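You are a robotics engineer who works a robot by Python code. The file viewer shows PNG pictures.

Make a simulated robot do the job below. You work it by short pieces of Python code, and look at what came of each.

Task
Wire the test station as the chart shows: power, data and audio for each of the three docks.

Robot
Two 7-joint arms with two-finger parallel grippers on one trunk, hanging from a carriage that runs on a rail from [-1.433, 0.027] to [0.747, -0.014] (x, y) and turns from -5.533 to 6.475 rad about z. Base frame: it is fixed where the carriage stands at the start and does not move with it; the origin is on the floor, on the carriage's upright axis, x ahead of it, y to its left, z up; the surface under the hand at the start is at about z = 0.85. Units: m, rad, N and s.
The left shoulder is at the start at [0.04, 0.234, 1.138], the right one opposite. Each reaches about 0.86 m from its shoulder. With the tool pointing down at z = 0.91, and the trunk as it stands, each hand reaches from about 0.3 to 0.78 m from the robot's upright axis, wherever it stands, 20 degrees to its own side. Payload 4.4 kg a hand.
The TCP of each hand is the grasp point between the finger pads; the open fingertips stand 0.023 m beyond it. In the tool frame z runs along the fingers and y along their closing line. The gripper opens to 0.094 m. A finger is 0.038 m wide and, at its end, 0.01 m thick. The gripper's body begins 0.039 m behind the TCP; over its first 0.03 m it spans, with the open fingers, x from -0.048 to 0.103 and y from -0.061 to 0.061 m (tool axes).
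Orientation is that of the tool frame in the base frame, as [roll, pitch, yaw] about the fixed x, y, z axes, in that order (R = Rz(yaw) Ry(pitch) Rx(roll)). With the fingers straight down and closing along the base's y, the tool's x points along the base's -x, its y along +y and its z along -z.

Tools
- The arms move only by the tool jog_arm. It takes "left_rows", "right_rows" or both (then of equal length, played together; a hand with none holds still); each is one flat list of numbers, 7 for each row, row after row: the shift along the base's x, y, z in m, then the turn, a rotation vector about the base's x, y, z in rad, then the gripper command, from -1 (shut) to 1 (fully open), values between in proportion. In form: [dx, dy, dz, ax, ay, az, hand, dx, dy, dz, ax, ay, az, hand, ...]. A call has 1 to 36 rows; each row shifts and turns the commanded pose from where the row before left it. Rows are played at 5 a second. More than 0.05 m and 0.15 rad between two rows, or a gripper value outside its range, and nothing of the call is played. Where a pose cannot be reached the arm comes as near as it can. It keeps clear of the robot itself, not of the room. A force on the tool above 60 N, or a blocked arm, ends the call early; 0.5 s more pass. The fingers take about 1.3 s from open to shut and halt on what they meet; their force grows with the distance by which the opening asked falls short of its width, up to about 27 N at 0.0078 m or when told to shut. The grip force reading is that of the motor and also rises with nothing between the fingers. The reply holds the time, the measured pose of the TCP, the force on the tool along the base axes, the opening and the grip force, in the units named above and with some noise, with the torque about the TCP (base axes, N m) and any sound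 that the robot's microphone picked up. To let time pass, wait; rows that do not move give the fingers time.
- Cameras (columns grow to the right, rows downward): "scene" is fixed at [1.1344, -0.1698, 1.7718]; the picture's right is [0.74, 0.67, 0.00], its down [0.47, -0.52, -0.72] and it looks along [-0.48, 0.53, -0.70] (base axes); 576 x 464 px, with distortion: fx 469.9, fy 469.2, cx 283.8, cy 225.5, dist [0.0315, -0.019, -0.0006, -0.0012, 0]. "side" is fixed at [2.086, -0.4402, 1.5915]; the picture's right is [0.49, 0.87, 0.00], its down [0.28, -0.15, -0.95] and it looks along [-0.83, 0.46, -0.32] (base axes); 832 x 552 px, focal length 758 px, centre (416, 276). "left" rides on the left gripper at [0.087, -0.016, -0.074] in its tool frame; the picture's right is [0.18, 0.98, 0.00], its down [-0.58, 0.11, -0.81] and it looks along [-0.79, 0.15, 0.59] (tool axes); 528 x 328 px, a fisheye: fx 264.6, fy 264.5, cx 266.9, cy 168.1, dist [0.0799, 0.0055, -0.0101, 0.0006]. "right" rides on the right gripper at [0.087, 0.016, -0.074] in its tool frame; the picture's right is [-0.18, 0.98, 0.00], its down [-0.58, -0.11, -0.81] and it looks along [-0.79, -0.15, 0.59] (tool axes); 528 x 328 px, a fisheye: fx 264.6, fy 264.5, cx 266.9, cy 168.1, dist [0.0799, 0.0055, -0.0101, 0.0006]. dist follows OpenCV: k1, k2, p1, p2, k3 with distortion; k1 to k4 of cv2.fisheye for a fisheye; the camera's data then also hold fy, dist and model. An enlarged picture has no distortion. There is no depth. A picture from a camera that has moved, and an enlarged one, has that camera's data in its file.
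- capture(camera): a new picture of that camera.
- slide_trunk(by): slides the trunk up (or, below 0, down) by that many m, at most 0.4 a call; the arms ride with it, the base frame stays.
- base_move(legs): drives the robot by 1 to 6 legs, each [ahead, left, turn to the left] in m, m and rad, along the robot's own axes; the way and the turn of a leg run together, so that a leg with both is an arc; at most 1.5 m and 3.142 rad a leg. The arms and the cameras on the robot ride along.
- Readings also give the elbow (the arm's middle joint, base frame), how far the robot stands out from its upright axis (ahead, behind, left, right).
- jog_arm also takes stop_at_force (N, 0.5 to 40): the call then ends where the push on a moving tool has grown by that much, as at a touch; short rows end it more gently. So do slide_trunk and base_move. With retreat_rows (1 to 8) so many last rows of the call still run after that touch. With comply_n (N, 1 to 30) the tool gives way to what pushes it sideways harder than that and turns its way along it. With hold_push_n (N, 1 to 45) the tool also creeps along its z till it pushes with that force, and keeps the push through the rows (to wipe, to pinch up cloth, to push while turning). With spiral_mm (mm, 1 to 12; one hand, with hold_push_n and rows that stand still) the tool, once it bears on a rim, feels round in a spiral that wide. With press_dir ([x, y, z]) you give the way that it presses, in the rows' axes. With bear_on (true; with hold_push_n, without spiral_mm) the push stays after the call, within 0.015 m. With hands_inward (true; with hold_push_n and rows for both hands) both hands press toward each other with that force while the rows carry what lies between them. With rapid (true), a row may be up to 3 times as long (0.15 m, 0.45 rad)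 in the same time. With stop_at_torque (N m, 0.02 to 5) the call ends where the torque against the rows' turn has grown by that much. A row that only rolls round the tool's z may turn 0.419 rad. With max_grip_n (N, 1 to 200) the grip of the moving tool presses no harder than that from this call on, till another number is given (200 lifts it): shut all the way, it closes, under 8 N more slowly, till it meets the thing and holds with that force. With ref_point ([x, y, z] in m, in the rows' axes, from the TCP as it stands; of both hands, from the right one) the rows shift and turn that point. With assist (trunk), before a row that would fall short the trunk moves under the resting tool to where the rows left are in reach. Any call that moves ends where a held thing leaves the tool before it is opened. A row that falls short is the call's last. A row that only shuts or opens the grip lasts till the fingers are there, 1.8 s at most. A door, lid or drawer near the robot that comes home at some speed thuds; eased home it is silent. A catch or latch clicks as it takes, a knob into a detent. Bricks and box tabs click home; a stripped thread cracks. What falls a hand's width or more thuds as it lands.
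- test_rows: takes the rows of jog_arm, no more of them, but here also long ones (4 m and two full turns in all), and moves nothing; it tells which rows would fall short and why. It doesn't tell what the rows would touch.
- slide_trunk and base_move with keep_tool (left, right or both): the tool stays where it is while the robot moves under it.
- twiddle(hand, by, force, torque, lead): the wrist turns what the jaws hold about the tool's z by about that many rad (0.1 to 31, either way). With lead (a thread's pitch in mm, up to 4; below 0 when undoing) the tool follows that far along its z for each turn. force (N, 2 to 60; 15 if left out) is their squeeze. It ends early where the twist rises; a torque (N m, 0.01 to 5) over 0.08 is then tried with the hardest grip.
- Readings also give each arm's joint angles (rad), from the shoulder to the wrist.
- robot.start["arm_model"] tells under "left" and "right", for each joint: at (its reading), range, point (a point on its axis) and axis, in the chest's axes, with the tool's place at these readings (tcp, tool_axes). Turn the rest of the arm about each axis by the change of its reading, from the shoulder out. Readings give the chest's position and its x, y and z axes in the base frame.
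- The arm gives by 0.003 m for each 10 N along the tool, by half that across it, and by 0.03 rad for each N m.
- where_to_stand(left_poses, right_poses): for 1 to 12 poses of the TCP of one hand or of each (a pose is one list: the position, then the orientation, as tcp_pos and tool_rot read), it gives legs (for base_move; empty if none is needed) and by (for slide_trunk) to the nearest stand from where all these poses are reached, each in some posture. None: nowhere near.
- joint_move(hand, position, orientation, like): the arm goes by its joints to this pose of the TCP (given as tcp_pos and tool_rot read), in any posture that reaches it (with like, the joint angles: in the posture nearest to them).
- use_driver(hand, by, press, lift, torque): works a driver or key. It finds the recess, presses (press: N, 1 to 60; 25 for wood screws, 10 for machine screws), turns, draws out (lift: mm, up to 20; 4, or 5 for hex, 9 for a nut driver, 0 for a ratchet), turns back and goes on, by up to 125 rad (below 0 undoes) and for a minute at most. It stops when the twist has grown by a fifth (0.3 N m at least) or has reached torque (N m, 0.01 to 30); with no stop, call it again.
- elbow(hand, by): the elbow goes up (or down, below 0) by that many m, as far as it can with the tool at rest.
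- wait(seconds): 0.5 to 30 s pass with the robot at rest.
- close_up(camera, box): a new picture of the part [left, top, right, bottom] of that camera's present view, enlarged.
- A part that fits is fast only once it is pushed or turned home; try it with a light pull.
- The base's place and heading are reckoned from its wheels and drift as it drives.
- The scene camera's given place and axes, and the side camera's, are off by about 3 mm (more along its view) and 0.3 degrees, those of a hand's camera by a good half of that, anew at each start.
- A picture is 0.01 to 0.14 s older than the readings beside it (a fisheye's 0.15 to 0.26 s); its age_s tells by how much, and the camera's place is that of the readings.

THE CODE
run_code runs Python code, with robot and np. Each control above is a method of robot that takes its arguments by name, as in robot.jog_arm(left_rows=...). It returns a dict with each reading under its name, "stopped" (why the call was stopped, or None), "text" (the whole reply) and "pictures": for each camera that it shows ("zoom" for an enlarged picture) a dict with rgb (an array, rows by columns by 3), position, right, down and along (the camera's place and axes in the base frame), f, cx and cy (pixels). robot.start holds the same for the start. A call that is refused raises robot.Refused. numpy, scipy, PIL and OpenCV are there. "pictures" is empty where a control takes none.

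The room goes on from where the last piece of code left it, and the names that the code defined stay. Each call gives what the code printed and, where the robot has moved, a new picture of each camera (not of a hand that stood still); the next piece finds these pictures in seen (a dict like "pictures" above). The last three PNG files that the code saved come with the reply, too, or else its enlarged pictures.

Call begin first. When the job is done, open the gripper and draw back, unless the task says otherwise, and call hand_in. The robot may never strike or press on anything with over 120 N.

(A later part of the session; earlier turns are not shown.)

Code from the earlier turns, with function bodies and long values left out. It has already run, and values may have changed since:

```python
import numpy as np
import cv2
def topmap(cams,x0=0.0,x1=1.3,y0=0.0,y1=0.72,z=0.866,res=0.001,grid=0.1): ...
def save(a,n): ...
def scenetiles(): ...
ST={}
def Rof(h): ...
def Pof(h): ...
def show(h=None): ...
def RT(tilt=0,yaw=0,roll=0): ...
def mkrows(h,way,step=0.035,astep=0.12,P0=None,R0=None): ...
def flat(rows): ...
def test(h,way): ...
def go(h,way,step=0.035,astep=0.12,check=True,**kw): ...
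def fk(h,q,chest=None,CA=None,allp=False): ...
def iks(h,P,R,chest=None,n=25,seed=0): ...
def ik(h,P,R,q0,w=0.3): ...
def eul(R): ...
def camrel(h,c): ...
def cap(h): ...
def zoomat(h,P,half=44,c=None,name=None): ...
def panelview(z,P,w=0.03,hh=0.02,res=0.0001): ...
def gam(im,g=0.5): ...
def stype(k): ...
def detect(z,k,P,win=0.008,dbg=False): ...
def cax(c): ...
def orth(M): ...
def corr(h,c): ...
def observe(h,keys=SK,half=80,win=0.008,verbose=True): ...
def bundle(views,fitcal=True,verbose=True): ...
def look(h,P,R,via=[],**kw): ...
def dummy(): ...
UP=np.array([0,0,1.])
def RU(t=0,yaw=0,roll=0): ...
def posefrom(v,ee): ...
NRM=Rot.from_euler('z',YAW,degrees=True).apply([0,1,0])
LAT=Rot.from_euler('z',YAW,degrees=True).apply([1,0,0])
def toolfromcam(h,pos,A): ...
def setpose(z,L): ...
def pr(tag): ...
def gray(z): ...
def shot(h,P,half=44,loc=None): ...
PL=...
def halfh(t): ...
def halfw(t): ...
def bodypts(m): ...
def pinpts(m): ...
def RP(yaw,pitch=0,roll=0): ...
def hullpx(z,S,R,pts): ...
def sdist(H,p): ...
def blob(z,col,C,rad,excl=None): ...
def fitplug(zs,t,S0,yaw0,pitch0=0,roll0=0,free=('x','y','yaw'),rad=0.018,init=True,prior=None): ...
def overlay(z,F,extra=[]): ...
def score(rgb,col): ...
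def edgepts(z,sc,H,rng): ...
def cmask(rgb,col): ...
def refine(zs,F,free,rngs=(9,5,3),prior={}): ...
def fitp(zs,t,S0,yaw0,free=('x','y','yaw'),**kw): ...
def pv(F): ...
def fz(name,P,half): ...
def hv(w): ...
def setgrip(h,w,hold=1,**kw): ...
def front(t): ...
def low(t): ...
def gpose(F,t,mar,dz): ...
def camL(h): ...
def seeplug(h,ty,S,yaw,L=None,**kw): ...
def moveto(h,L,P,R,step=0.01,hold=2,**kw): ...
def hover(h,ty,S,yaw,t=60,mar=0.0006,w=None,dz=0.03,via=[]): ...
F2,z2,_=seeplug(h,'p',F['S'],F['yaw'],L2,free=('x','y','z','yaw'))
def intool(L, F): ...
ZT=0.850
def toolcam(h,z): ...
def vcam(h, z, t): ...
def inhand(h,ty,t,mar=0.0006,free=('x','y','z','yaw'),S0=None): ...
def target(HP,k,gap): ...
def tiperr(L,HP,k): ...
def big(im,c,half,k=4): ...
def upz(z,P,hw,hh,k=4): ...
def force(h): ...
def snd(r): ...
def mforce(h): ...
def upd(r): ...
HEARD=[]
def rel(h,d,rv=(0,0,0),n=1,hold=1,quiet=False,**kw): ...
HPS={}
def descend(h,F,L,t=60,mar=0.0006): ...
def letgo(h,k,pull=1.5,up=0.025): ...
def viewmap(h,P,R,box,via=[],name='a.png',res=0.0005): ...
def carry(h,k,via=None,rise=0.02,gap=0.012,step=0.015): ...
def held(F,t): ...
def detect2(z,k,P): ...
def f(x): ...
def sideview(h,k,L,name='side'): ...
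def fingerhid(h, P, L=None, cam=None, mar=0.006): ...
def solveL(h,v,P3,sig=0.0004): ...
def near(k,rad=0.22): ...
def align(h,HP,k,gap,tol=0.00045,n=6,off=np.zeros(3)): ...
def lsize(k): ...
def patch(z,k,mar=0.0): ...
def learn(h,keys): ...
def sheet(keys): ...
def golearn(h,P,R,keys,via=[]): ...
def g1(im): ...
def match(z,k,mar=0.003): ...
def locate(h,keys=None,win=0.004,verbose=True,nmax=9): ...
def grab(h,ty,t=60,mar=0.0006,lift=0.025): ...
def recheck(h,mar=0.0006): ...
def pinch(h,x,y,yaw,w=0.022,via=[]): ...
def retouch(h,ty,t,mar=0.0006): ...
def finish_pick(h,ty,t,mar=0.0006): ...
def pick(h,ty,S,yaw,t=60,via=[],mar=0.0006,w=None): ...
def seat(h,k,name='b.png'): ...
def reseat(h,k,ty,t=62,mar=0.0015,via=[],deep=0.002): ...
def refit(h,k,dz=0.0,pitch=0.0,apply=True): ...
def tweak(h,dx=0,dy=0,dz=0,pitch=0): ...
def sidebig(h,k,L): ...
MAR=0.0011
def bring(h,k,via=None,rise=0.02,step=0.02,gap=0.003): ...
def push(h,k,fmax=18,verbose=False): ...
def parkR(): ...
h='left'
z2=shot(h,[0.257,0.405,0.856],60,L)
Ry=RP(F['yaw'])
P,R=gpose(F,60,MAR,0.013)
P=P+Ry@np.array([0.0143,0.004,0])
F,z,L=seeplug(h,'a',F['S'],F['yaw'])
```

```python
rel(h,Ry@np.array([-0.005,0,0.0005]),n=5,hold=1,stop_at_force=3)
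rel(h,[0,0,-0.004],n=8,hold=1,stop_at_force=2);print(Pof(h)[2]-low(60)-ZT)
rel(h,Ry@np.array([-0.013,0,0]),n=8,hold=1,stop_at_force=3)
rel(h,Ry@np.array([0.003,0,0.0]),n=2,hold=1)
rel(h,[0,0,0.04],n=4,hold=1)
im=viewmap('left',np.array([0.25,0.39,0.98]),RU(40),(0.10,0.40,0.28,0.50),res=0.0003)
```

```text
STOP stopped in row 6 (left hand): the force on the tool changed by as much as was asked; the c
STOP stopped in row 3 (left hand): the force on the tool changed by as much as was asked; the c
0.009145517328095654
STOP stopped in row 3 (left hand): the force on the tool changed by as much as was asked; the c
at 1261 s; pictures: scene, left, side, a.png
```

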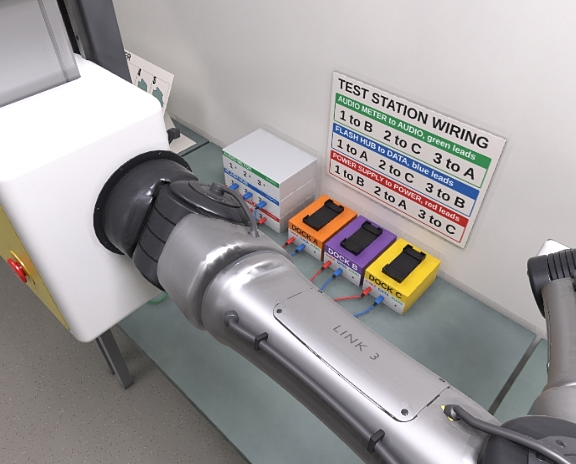

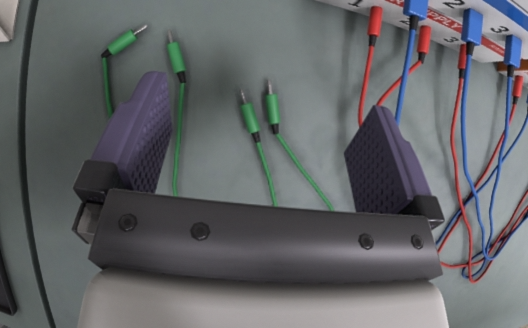

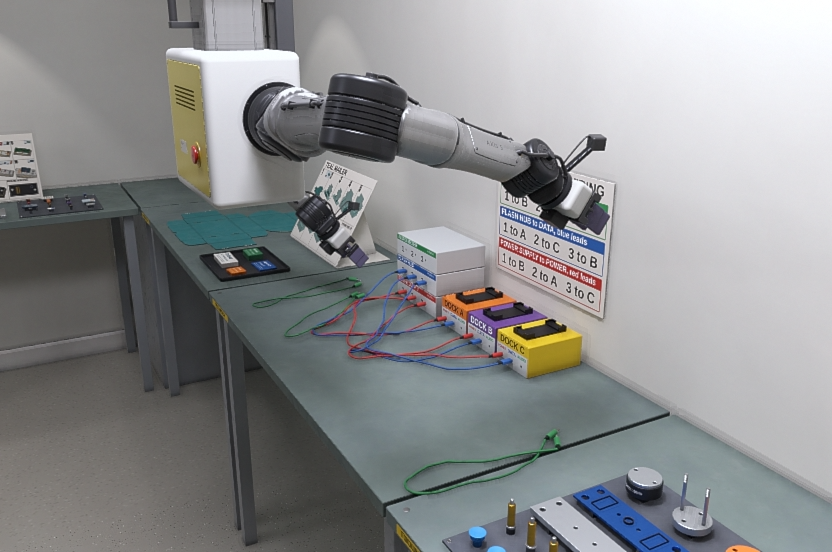

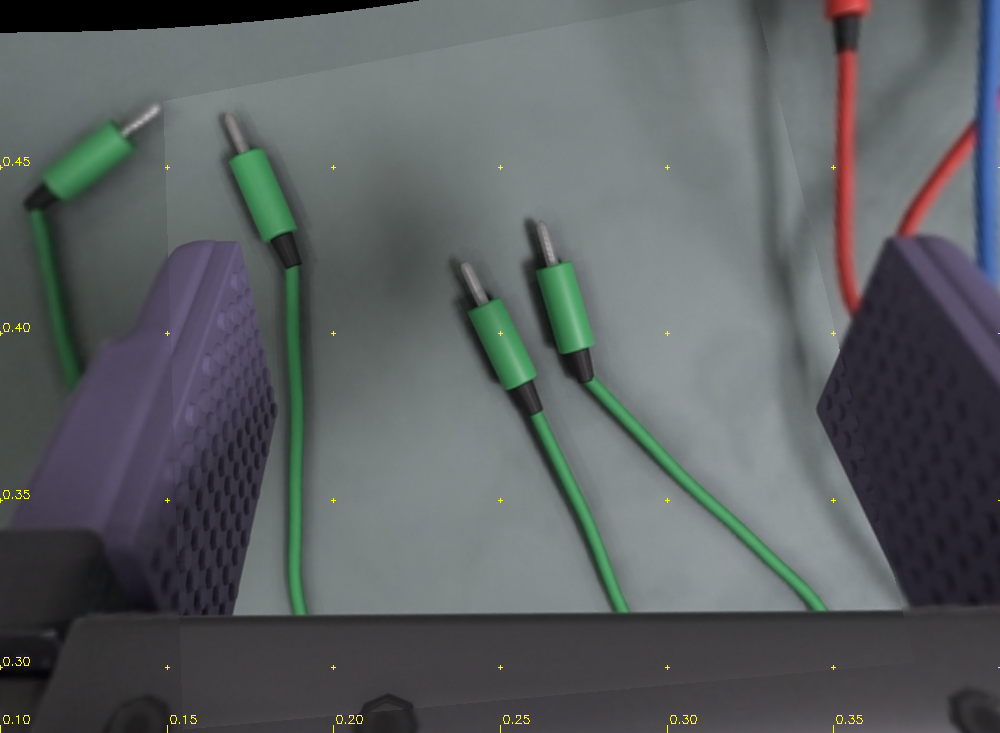

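```python
ok=pinch(h,0.2755,0.346,24,w=0.016,via=[([0.27,0.35,0.96],RU(10,20))]);print(ok)
if ok:
    P0=Pof(h)
    go(h,[(P0+[0,0,0.03],None),(P0+[-0.04,0.003,0.03],RU(0,8)),(P0+[-0.04,0.003,0.002],RU(0,8))],step=0.01,stop_at_force=4)
    setgrip(h,0.016,hold=1);upd(robot.wait(seconds=0.5));rel(h,[0,0,0.05],n=4)
im=viewmap('left',np.array([0.24,0.39,0.98]),RU(40),(0.10,0.40,0.28,0.50),res=0.0003)
```

```text
touch True 0.5 [0.2752 0.3451 0.8733]
width 0.0032
True
at 1278 s; pictures: scene, left, side, a.png
```

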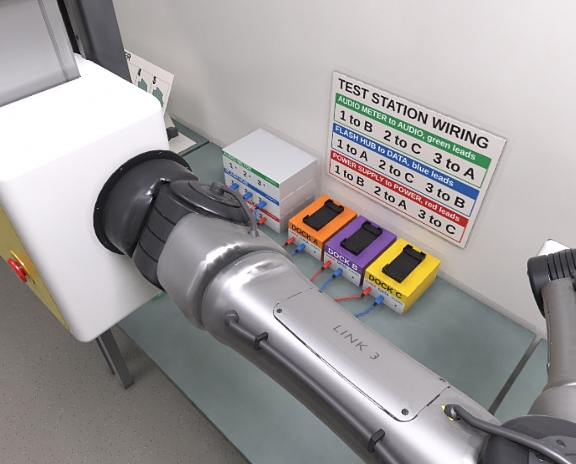

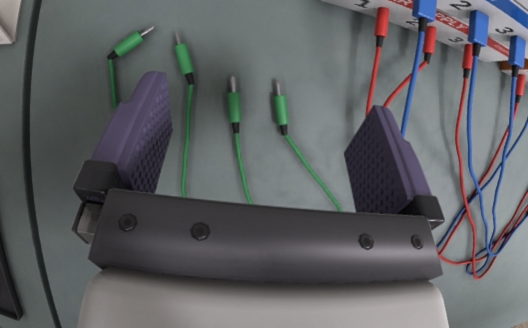

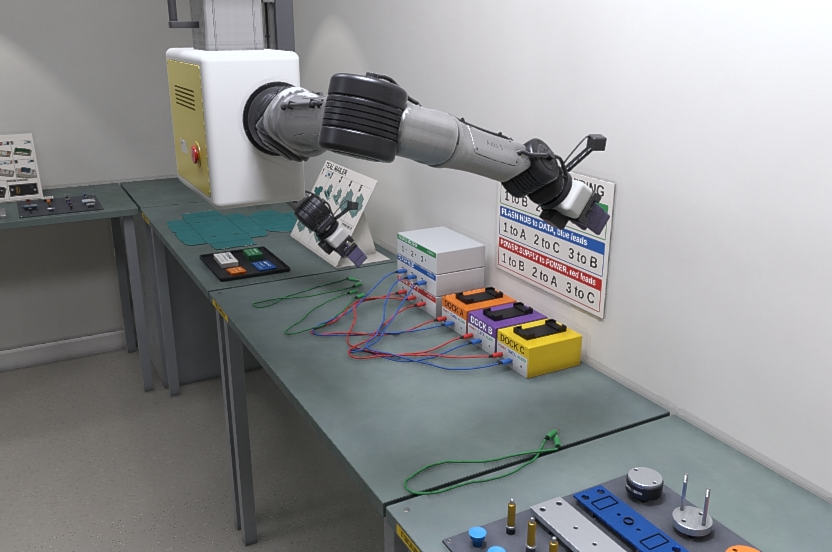

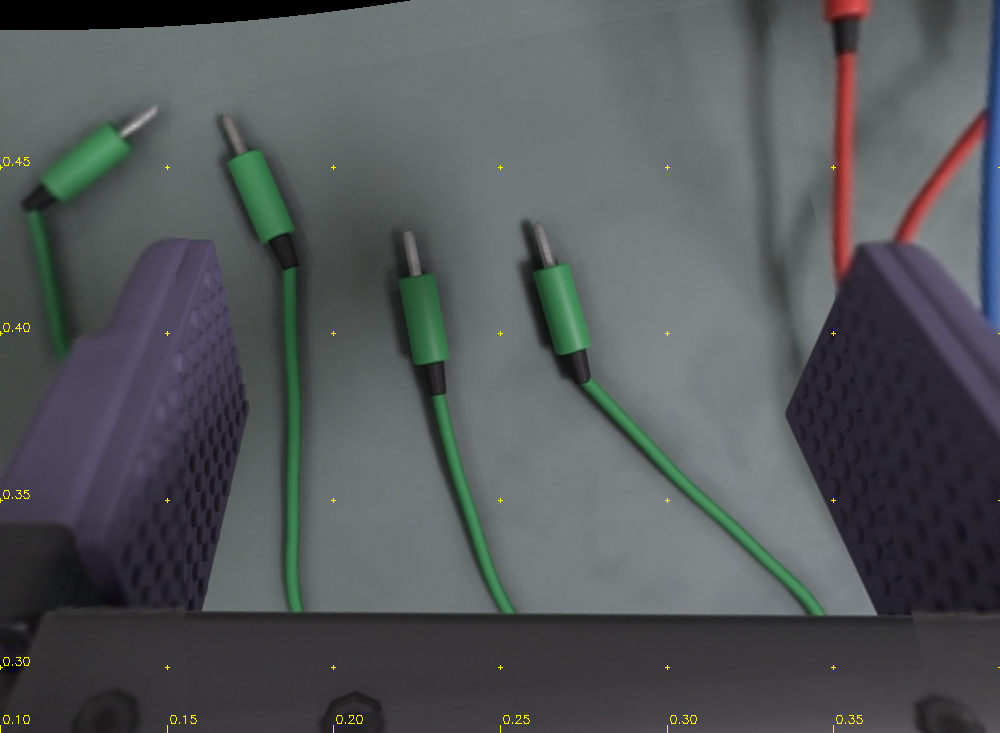

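```python
ok=pick(h,'a',[0.2652,0.4198],16,t=60,via=[([0.27,0.38,0.96],RU(55,12))],mar=MAR);print(ok)
if ok: print(bring(h,'a1',via=[([0.275,0.40,0.96],RU(60,10)),([0.30,0.42,1.02],RU(60,0))],rise=0.01))
```

```text
x=264.55 y=419.98 z=855.45 yaw=16.04 pitch=0.00 roll=0.00 r=5.45 L=26.00 inl 0.98 n 203
  low x=264.84 y=420.46 z=855.45 yaw=15.99 pitch=0.00 roll=0.00 r=5.45 L=26.00 inl 0.97 n 239 [  0.68  31.79 -25.92] 0.12
  low x=265.42 y=421.44 z=855.45 yaw=16.02 pitch=0.00 roll=0.00 r=5.45 L=26.00 inl 0.90 n 237 [ -0.01  30.82 -26.75] 0.09
  touch True corner over table -0.3 mm F [-0.5961 -0.2112 -0.2   ] x=-0.04 y=30.28 z=-22.50 yaw=0.09 pitch=0.00 roll=0.00 r=5.45 L=26.00 inl 0.92 n 244
  final x=-0.04 y=30.28 z=-22.50 yaw=0.09 pitch=0.00 roll=0.00 r=5.45 L=26.00 inl 0.93 n 244 zc -0.3
  grip 0.0097 26.9 [ 0.5811  1.0111 -0.4   ]
  closed x=0.26 y=29.61 z=-22.50 yaw=-0.20 pitch=0.00 roll=0.00 r=5.45 L=26.00 inl 0.91 n 128
  lifted x=0.21 y=29.60 z=-22.50 yaw=-0.05 pitch=0.00 roll=0.00 r=5.45 L=26.00 inl 0.93 n 129 [-0.698  -0.1131  0.    ]
True
  carried [-0.7018  0.0868 -0.1   ] 0.0097
  recheck [0.01 0.02 0.  ] -0.03 0.93
  align 11 0.69 [  0.75 -12.99  -2.41] [-0.32  0.39  0.18]
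  align 8 0.66 [-0.53 -3.16 -0.23] [-0.29  0.48  0.22]
  align 8 0.73 [ 0.2  -2.57  0.4 ] [-0.34  0.42  0.19]
True
at 1301 s; pictures: scene, left, side, a.png, b.png
```

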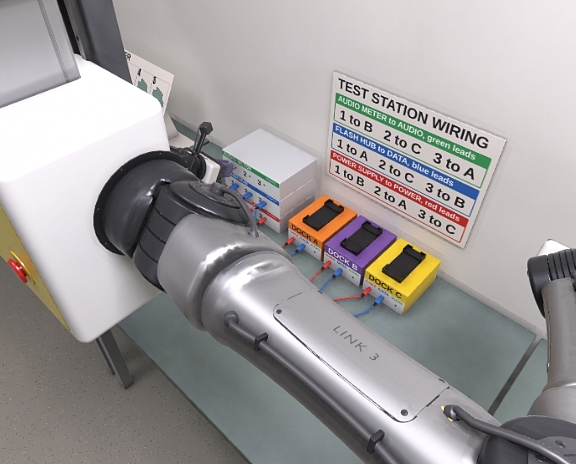

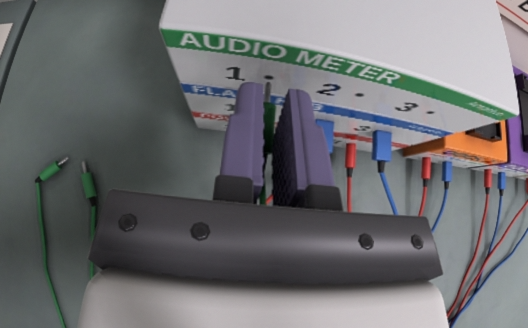

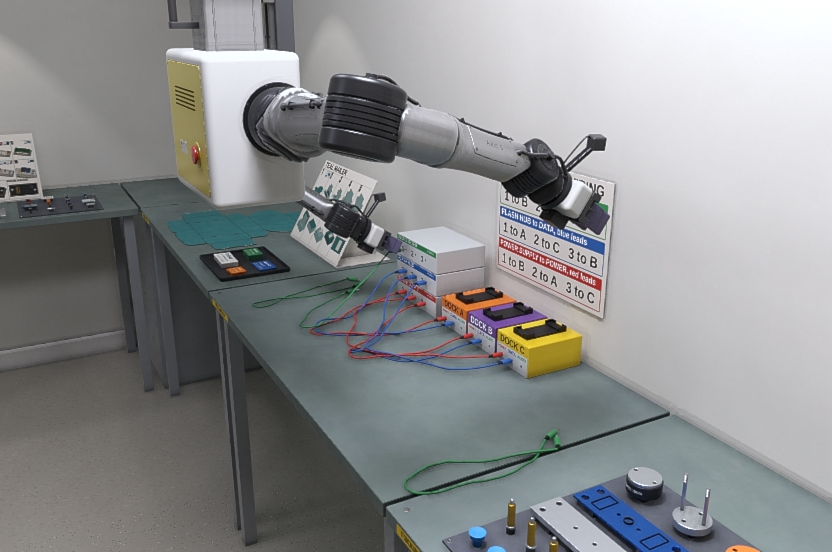

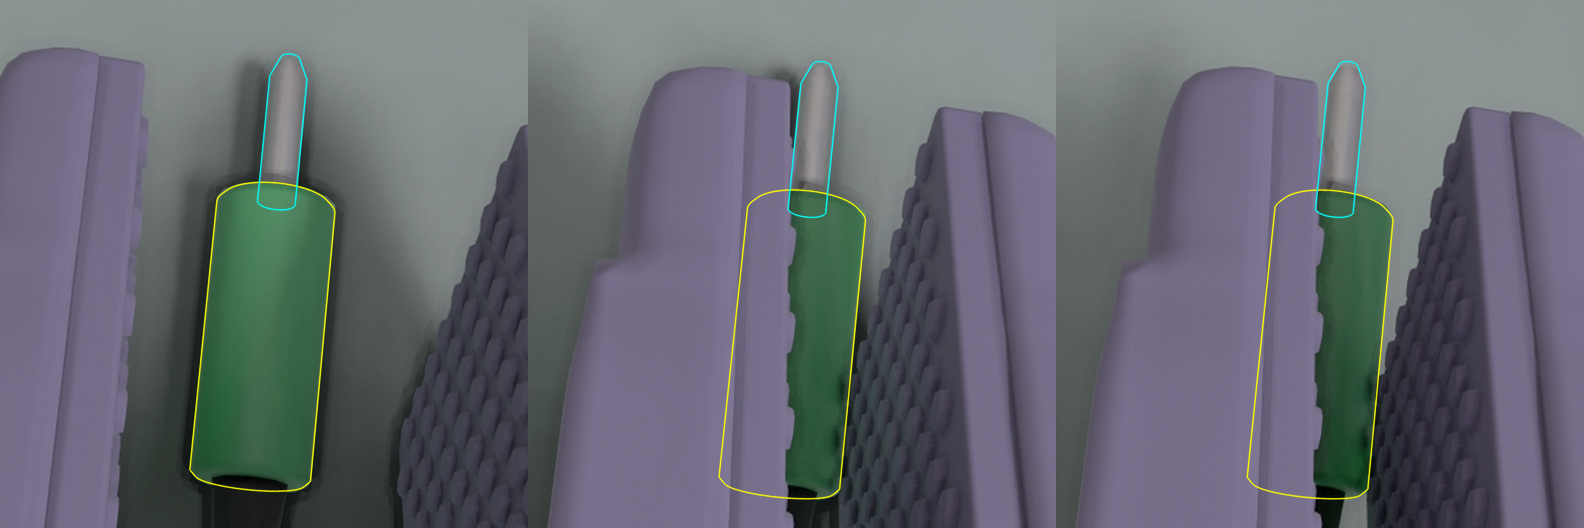

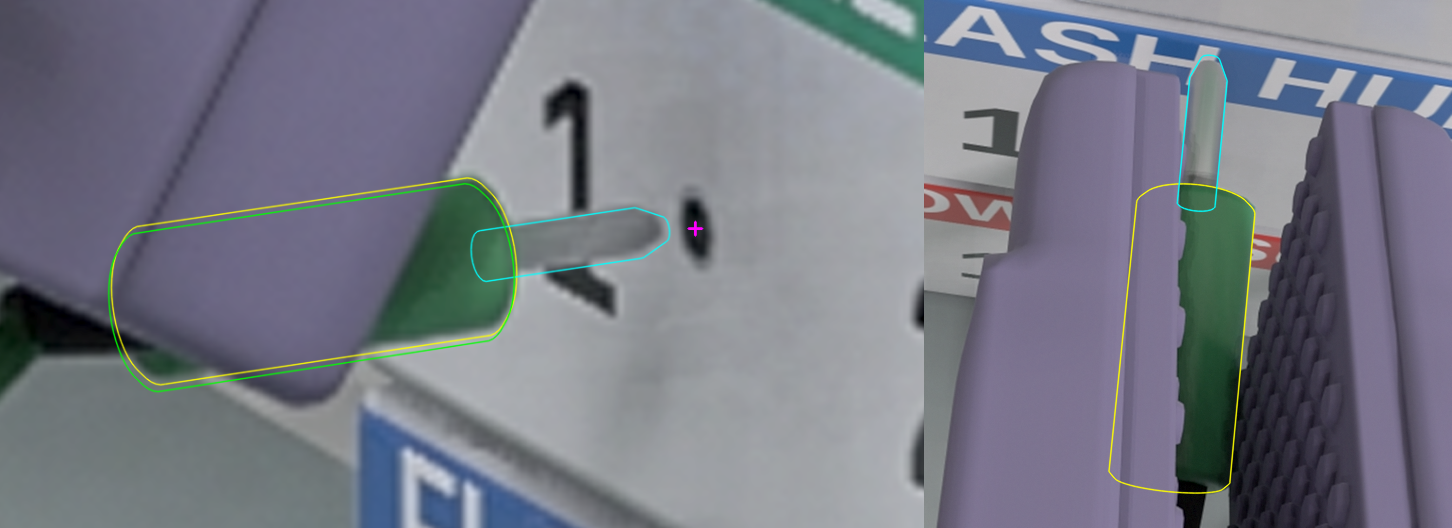

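```python
tweak(h,0,-0.0002,0.0003)
L,d=align(h,HPS[h],'a1',0.0025);save(sidebig(h,'a1',L),'a.png')
print(seat(h,'a1'))
```

```text
align 8 0.73 [ 0.2  -2.77  0.7 ] [-0.34  0.42  0.19]
  align 8 0.72 [-0.91 -2.81  0.67] [-0.36  0.4   0.15]
  align 8 0.61 [ 0.35 -2.95 -0.51] [-0.34  0.39  0.18]
  align 8 0.66 [ 0.39 -2.87 -0.44] [-0.33  0.4   0.17]
  align 8 0.59 [ 0.36 -2.98  0.56] [-0.37  0.42  0.19]
  align 8 0.67 [ 0.31 -2.91  0.22] [-0.32  0.4   0.18]
  push 5 [ 0.8 -3.5  0.5] [0.06 4.43 0.05] 7
  push 6 [ 1. -3.  1.] [ 0.09  6.95 -0.15] 7
  push 7 [ 1.  -3.9  0.7] [ 0.09  7.79 -0.11] 7
  push 8 [ 1.2 -5.5  1.6] [-0.01  8.45  0.  ] 6
  push 9 [ 1.1 -6.4  2. ] [-0.04  8.78  0.01] 6
  push 10 [ 0.3 -8.2  2.8] [-0.02  9.19 -0.19] 6
  push 11 [-0.6 -9.7  2.3] [-0.02  9.78 -0.23] 6
  push 12 [  0.1 -11.1   0.5] [-0.01 10.22 -0.16] 6
  push 13 [ 0.4 -9.2 -0. ] [ 0.07 12.75 -0.33] 6
   >> ['heard: snap'] t 1327.4
  push 14 [ 0.  -9.9 -0.3] [ 0.01 14.18 -0.25] 6
  push 15 [-0.3 -9.8 -0.5] [ 0.01 14.19 -0.25] 6
  push 16 [ -1.5 -15.5   3.3] [ 2.56 12.77  0.54] 0
  push 17 [ -0.4 -16.    1.4] [ 2.5  12.75  0.54] 0
  push 18 [ -1.3 -18.6   2.7] [ 2.51 12.75  0.54] 0
  force limit
False
at 1333 s; pictures: scene, left, side
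```

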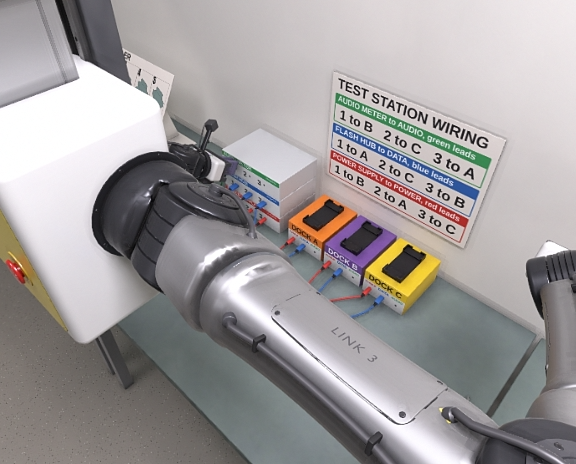

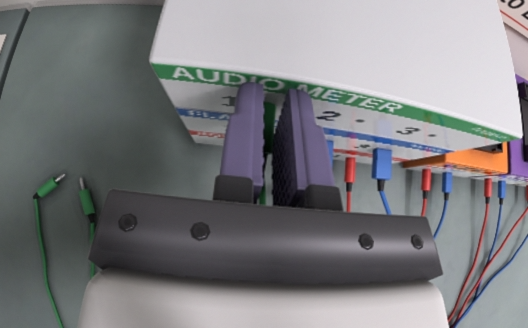

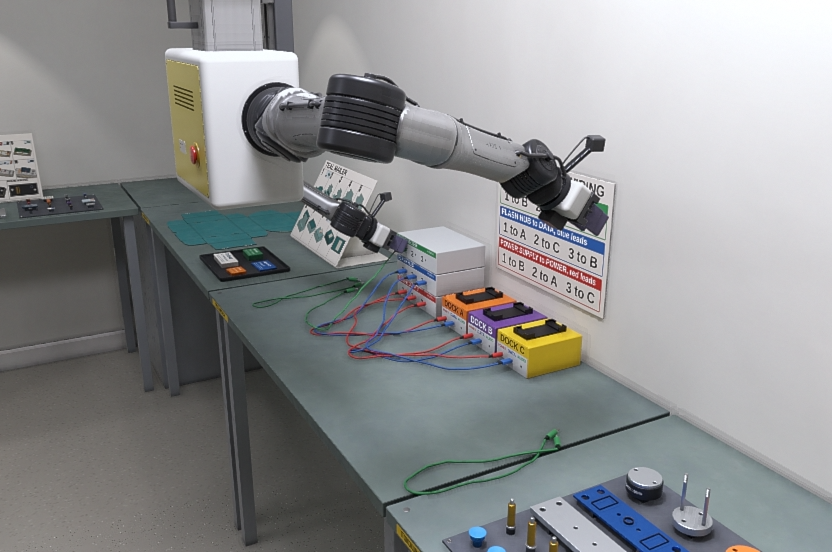

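```python
print({k:ST[k] for k in ST if 'base' in k or 'chest' in k})
save(letgo(h,'a1'),'b.png')
print({k:ST[k] for k in ST if 'base' in k or 'chest' in k})
L=locate(h)
save(sidebig(h,'a2',L),'a.png')
```

```text
{'chest position': [0.5987, -0.0135, 1.4192], 'chest axes': [[0.0067, 1.0, -0.0025], [-1.0, 0.0067, 0.0002], [0.0003, 0.0025, 1.0]]}
  pull [ 0.7195  2.1639 -1.63  ]
  seated a1 3 x=342.76 y=512.77 z=996.02 yaw=-1.42 pitch=0.00 roll=0.00 r=5.45 L=26.00 inl 0.92 n 193 [0.13 0.31 0.  ]
{'chest position': [0.5981, -0.0115, 1.4186], 'chest axes': [[0.0068, 1.0, 0.0], [-1.0, 0.0068, 0.0], [0.0, 0.0, 1.0]]}
loc left ['na3', 'a3', 'la2'] of 5 res 0.25 e [-0.   0.  -0.1 -1.1 -1.4  0.2]
at 1344 s; pictures: scene, left, side, b.png, a.png
```

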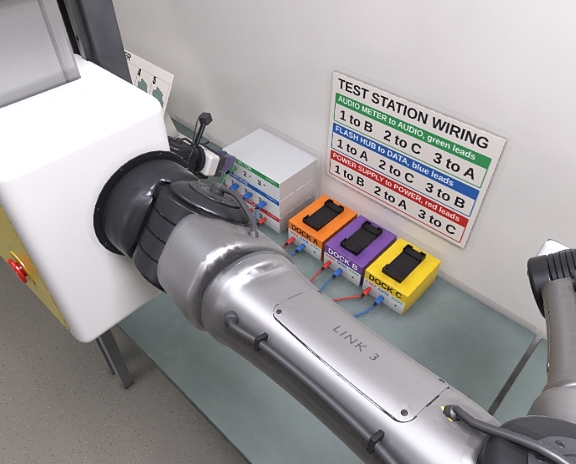

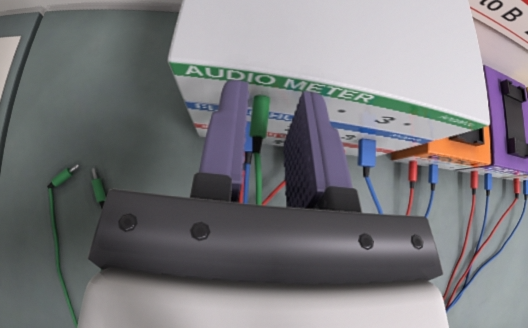

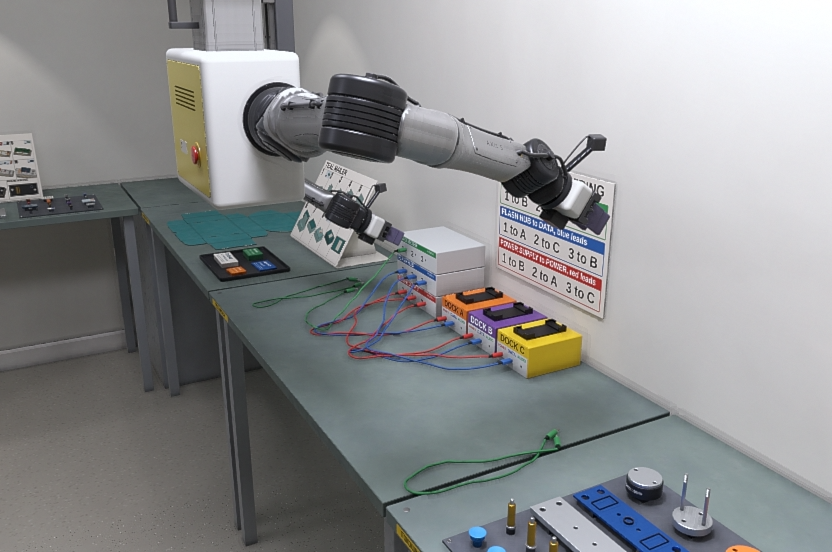

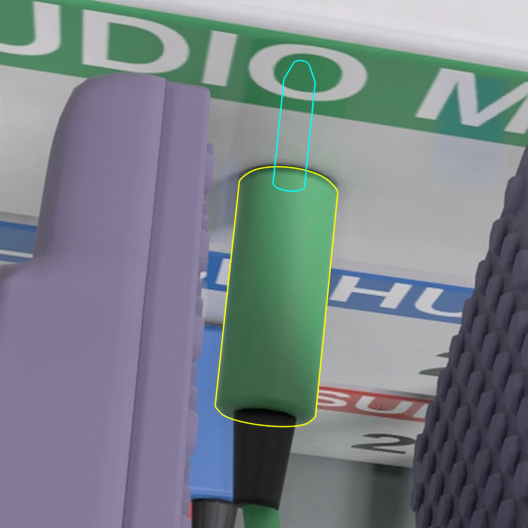

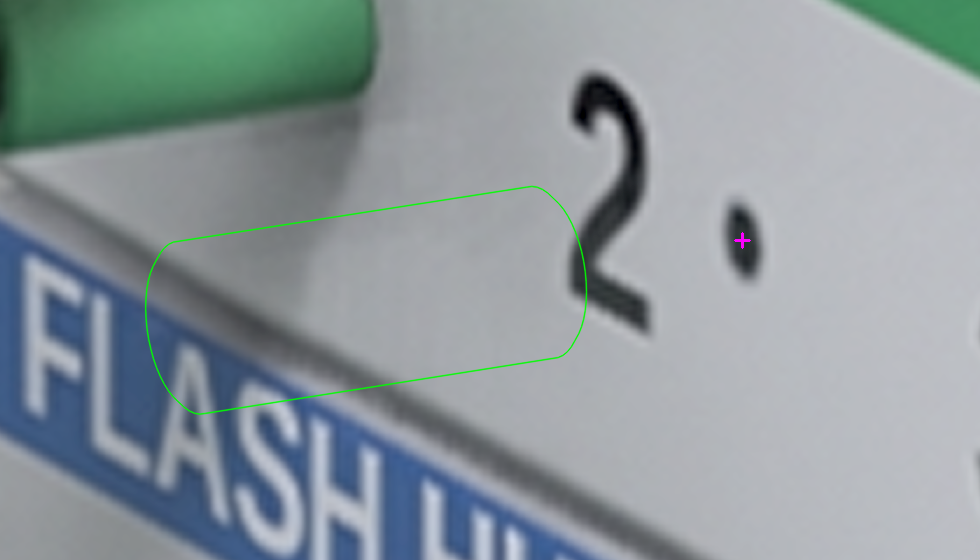

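```python
def push(h,k,fmax=18,verbose=False):
    HP=HPS[h];n0=len(HEARD);pin=HP['m']['pin'];c=np.zeros(3);prev=-1;best=-1
    for i in range(36):
        r=rel(h,NRM*0.0016+c,n=3,hold=3,stop_at_force=12);f=mforce(h)
        c=LAT*np.clip(f[0]/9000,-.0004,.0004)*(abs(f[0])>1.5)+UP*np.clip(f[2]/9000,-.0004,.0004)*(abs(f[2])>1.5)
        if f[1]<-2.0 or len(HEARD)>n0:
            L=locate(h,verbose=False,nmax=6);d,ang,S,Rp=tiperr(L,HP,k);print('  push',i,np.round(f,1),np.round(d*1000,2),L['n'])
            if L['n']>=3:
                best=max(best,d[1])
                if abs(d[2])>0.0007: c=c-UP*(c@UP)+UP*np.clip(-0.7*d[2],-.001,.001)
                if abs(d[0])>0.0007: c=c-LAT*(c@LAT)+LAT*np.clip(-0.7*d[0],-.001,.001)
            if d[1]<0.0018 and f[1]<-8: print('  BLOCKED at the mouth');return False
            if f[1]<-12.5 and d[1]>pin+0.0003 and d[1]-prev<0.0004: return True
            if f[1]<-14 and len(HEARD)>n0 and max(best,d[1])>pin-0.001 and d[1]-prev<0.00015: return True
            if f[1]<-fmax: print('  force limit');return False
            prev=d[1]
        elif verbose: print('  push',i,np.round(f,1))
    return False
im=viewmap('left',np.array([0.25,0.36,1.03]),RU(30),(0.08,0.52,0.12,0.50),via=[(Pof(h)+[0,-0.04,0.03],None)],res=0.0005)
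save(fz('side',np.array([0.36,0.30,0.88]),80)['rgb'],'b.png')
P,R=target(HPS[h],'Ba',0.0)
print(test(h,[([0.3,0.38,1.08],RU(60)),([0.45,0.38,1.08],RU(60)),([0.6,0.41,1.0],RU(60)),([0.72,0.42,0.94],RU(60)),(P+[0,-0.02,0.02],R),(P+[0,0.025,0],R)]))
```

```text
every row is in reach
at 1346 s; pictures: scene, left, side, a.png, b.png
```

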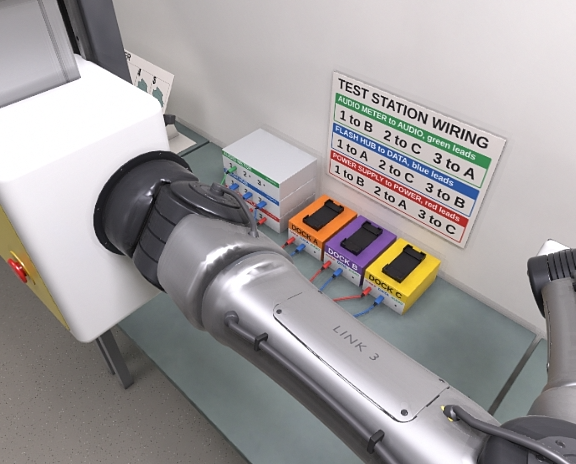

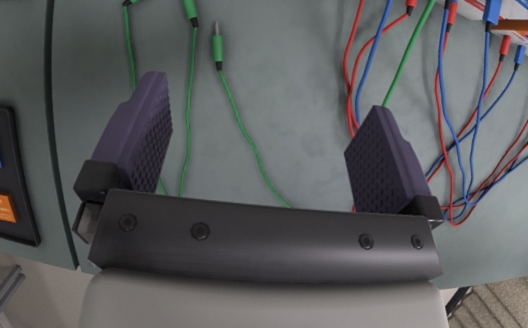

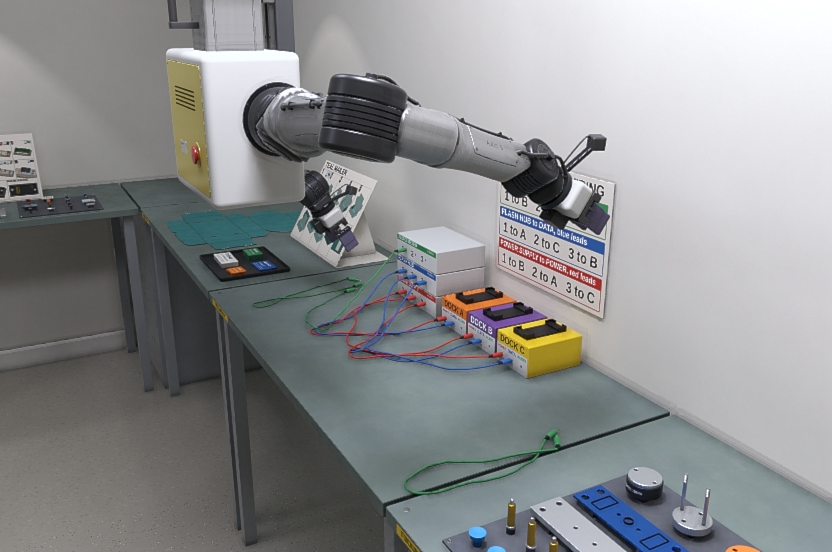

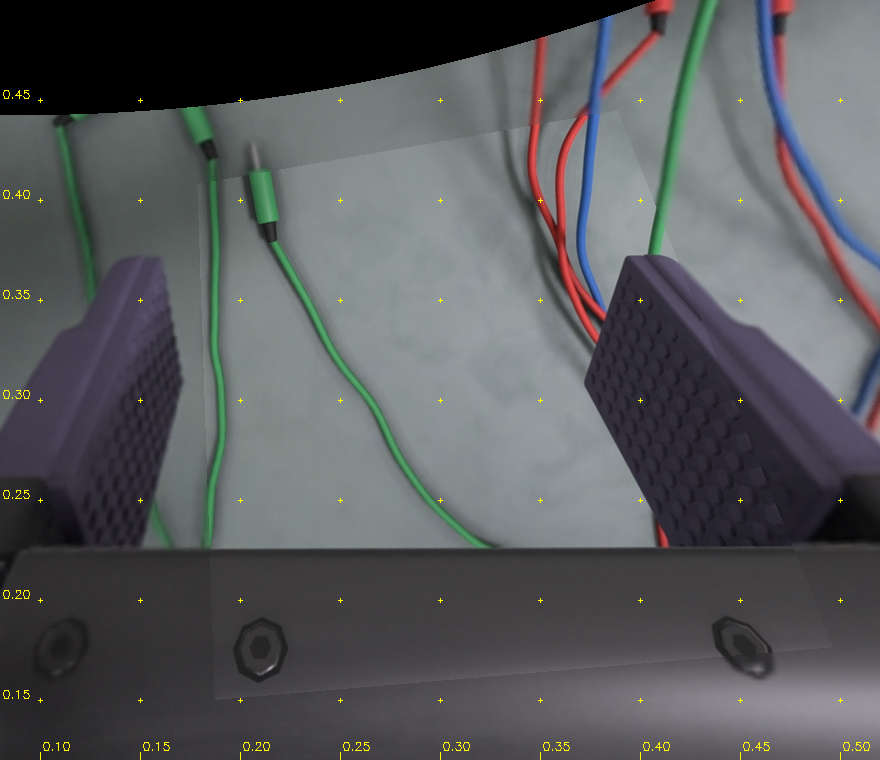

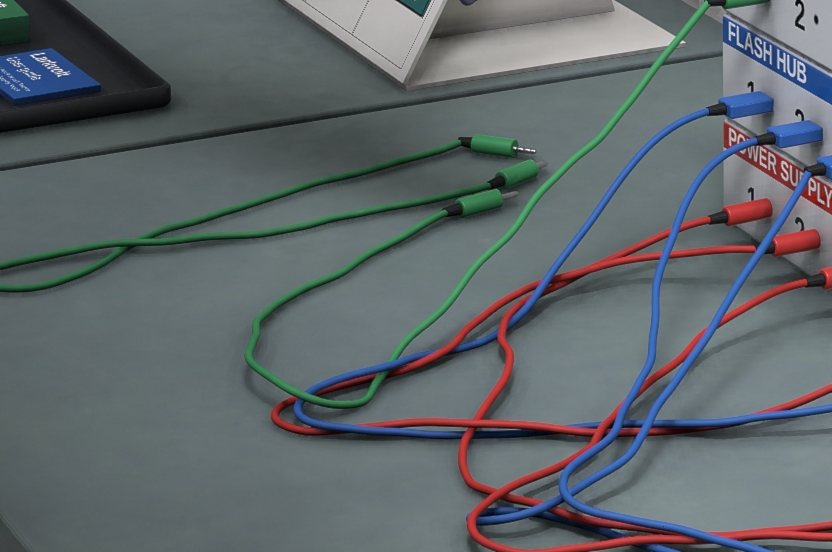

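```python
ok=pick(h,'a',[0.2095,0.414],11,t=60,via=[([0.22,0.38,0.96],RU(55,10))],mar=0.0014,w=0.022);print(ok)
if ok:
    go(h,[([0.24,0.37,0.96],RU(60,5)),([0.33,0.38,1.04],RU(60)),([0.45,0.38,1.04],RU(60)),([0.60,0.40,0.98],RU(60))],step=0.02,stop_at_force=3)
    upd(robot.wait(seconds=0.6));print(force(h))
    save(fz('side',np.array([0.5,0.32,0.90]),100)['rgb'],'b.png')
```

```text
x=210.61 y=413.55 z=855.45 yaw=10.42 pitch=0.00 roll=0.00 r=5.45 L=26.00 inl 0.99 n 202
  low x=210.52 y=414.02 z=855.45 yaw=10.43 pitch=0.00 roll=0.00 r=5.45 L=26.00 inl 0.97 n 239 [  0.45  30.17 -25.4 ] -0.16
  touch True corner over table 0.6 mm F [ 0.5037 -0.1906  0.3   ] x=0.81 y=30.57 z=-22.50 yaw=-0.22 pitch=0.00 roll=0.00 r=5.45 L=26.00 inl 0.94 n 242
  final x=0.81 y=30.57 z=-22.50 yaw=-0.21 pitch=0.00 roll=0.00 r=5.45 L=26.00 inl 0.93 n 242 zc 0.6
  grip 0.0094 27.0 [0.4962 0.2093 0.2   ]
  closed x=0.48 y=30.56 z=-22.50 yaw=-0.92 pitch=0.00 roll=0.00 r=5.45 L=26.00 inl 0.83 n 126
  lifted x=0.46 y=30.55 z=-22.50 yaw=-0.87 pitch=0.00 roll=0.00 r=5.45 L=26.00 inl 0.90 n 126 [-0.498  -0.1094  0.7   ]
True
[-0.3887 -0.6074  0.2   ]
at 1377 s; pictures: scene, left, side, a.png, b.png
```

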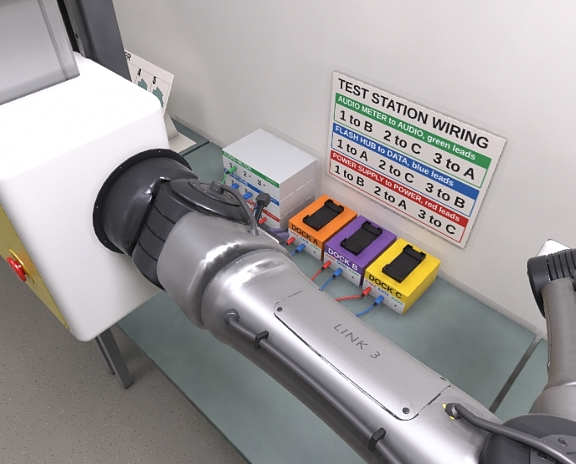

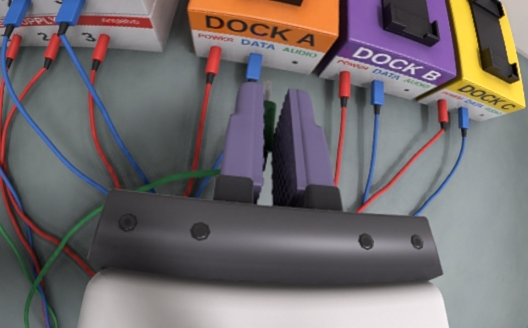

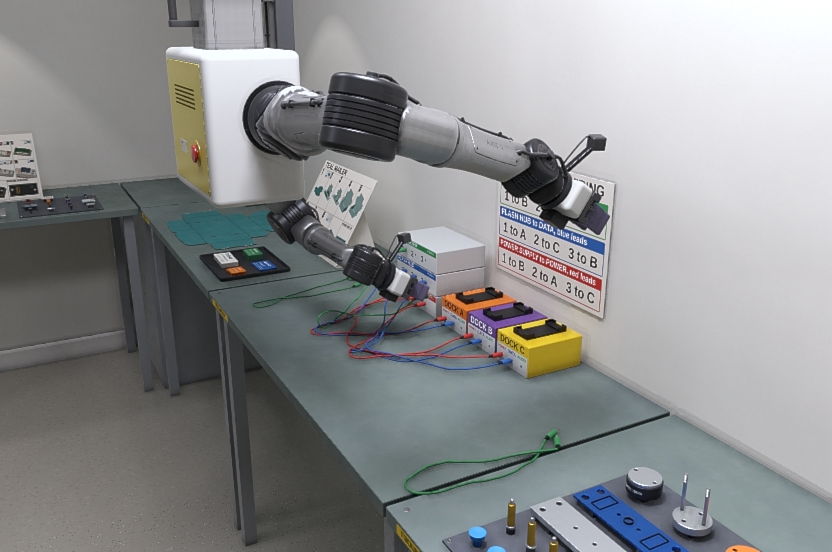

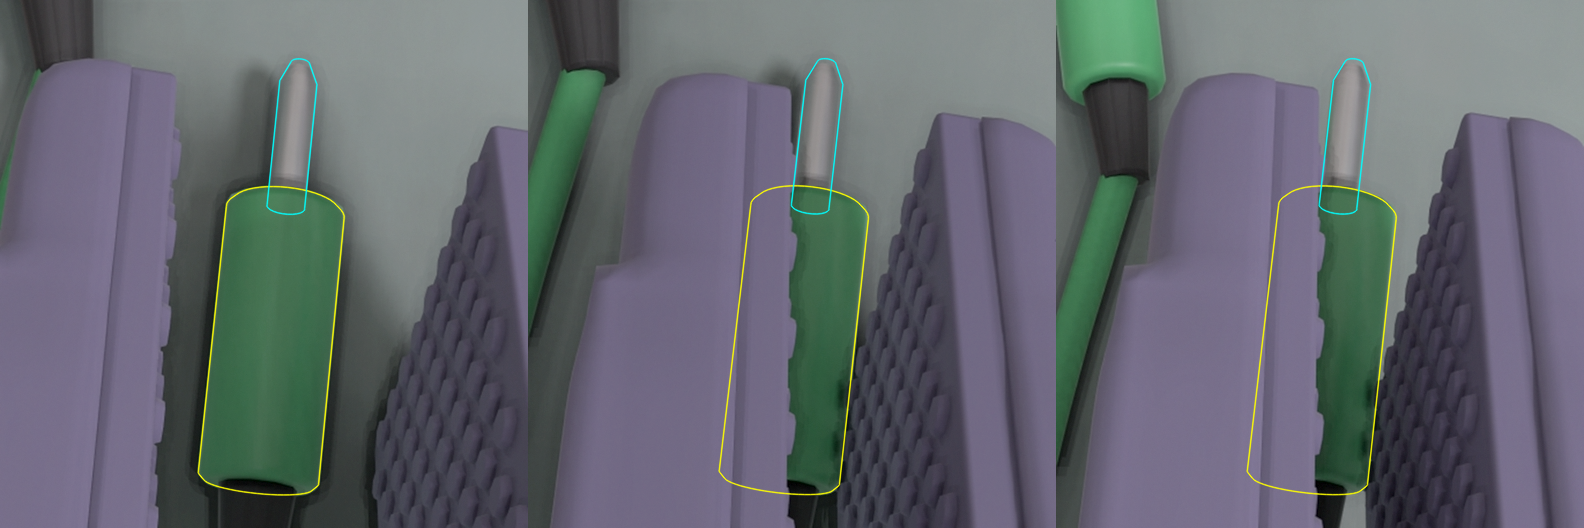

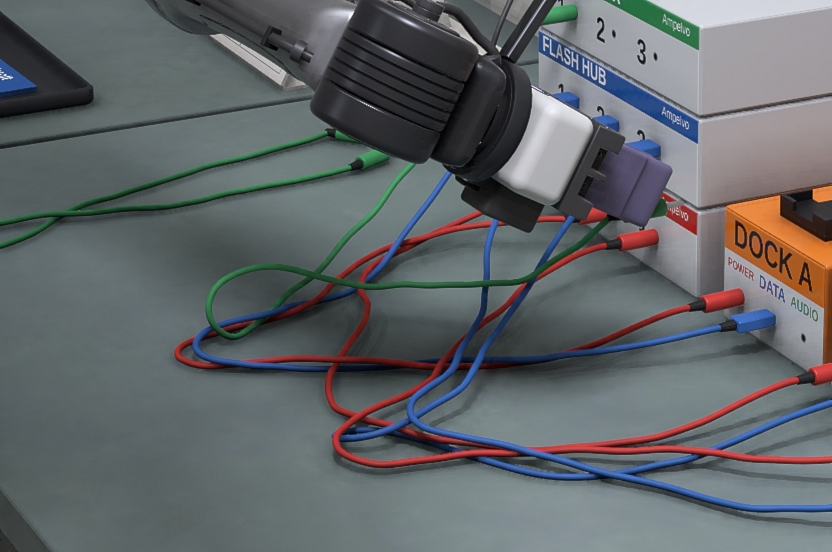

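```python
go(h,[([0.66,0.39,1.0],RU(60)),([0.71,0.41,0.97],RU(60))],step=0.01,stop_at_force=2.5)
upd(robot.wait(seconds=1.0));print(force(h))
save(fz('side',np.array([0.5,0.32,0.90]),100)['rgb'],'b.png')
```

```text
[ 0.2812  1.0055 -0.6   ]
at 1383 s; pictures: scene, left, side, b.png
```

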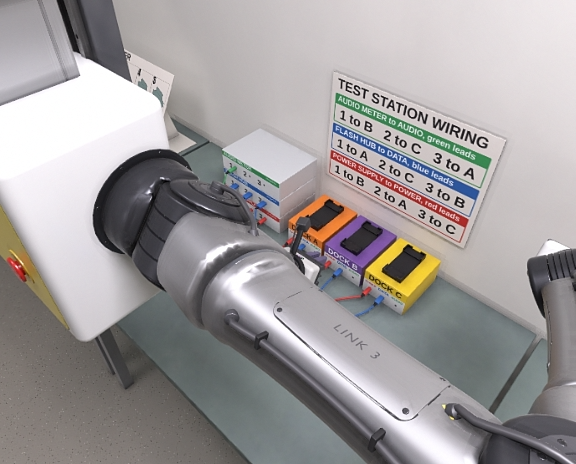

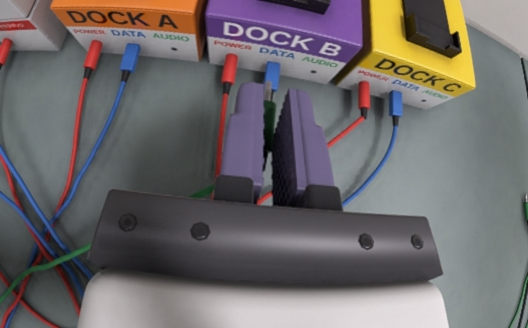

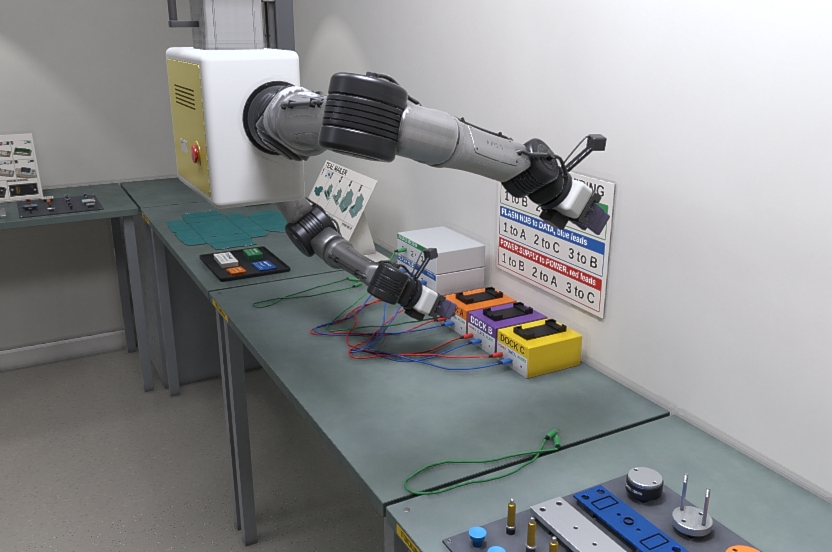

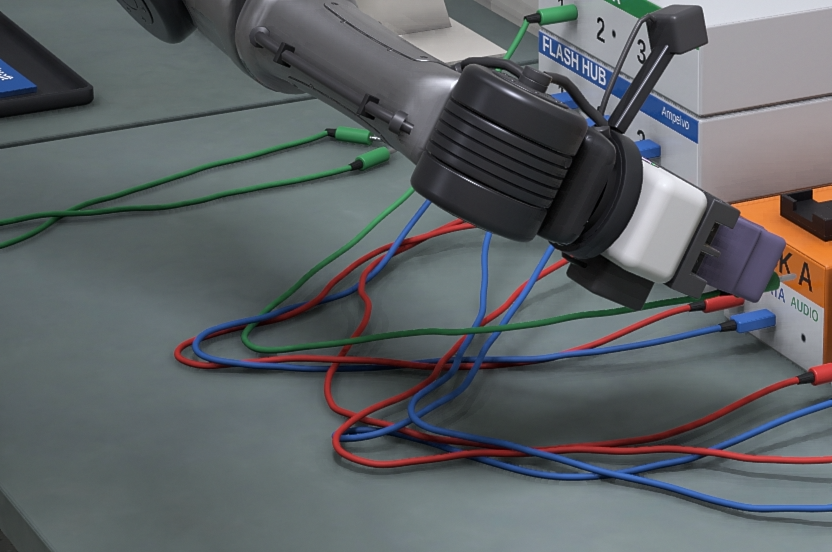

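```python
print(bring(h,'Ba',via=[([0.745,0.42,0.94],RU(60))],step=0.012))
```

```text
carried [0.9961 0.2187 0.4   ] 0.0094
  recheck [-0.09  0.01  0.  ] -0.52 0.86
  align 12 0.59 [  0.28 -10.83  -0.75] [-0.28 -0.25  0.16]
  align 12 0.54 [-0.37 -3.7  -0.4 ] [-0.22 -0.24  0.18]
True
at 1389 s; pictures: scene, left, side, b.png
```

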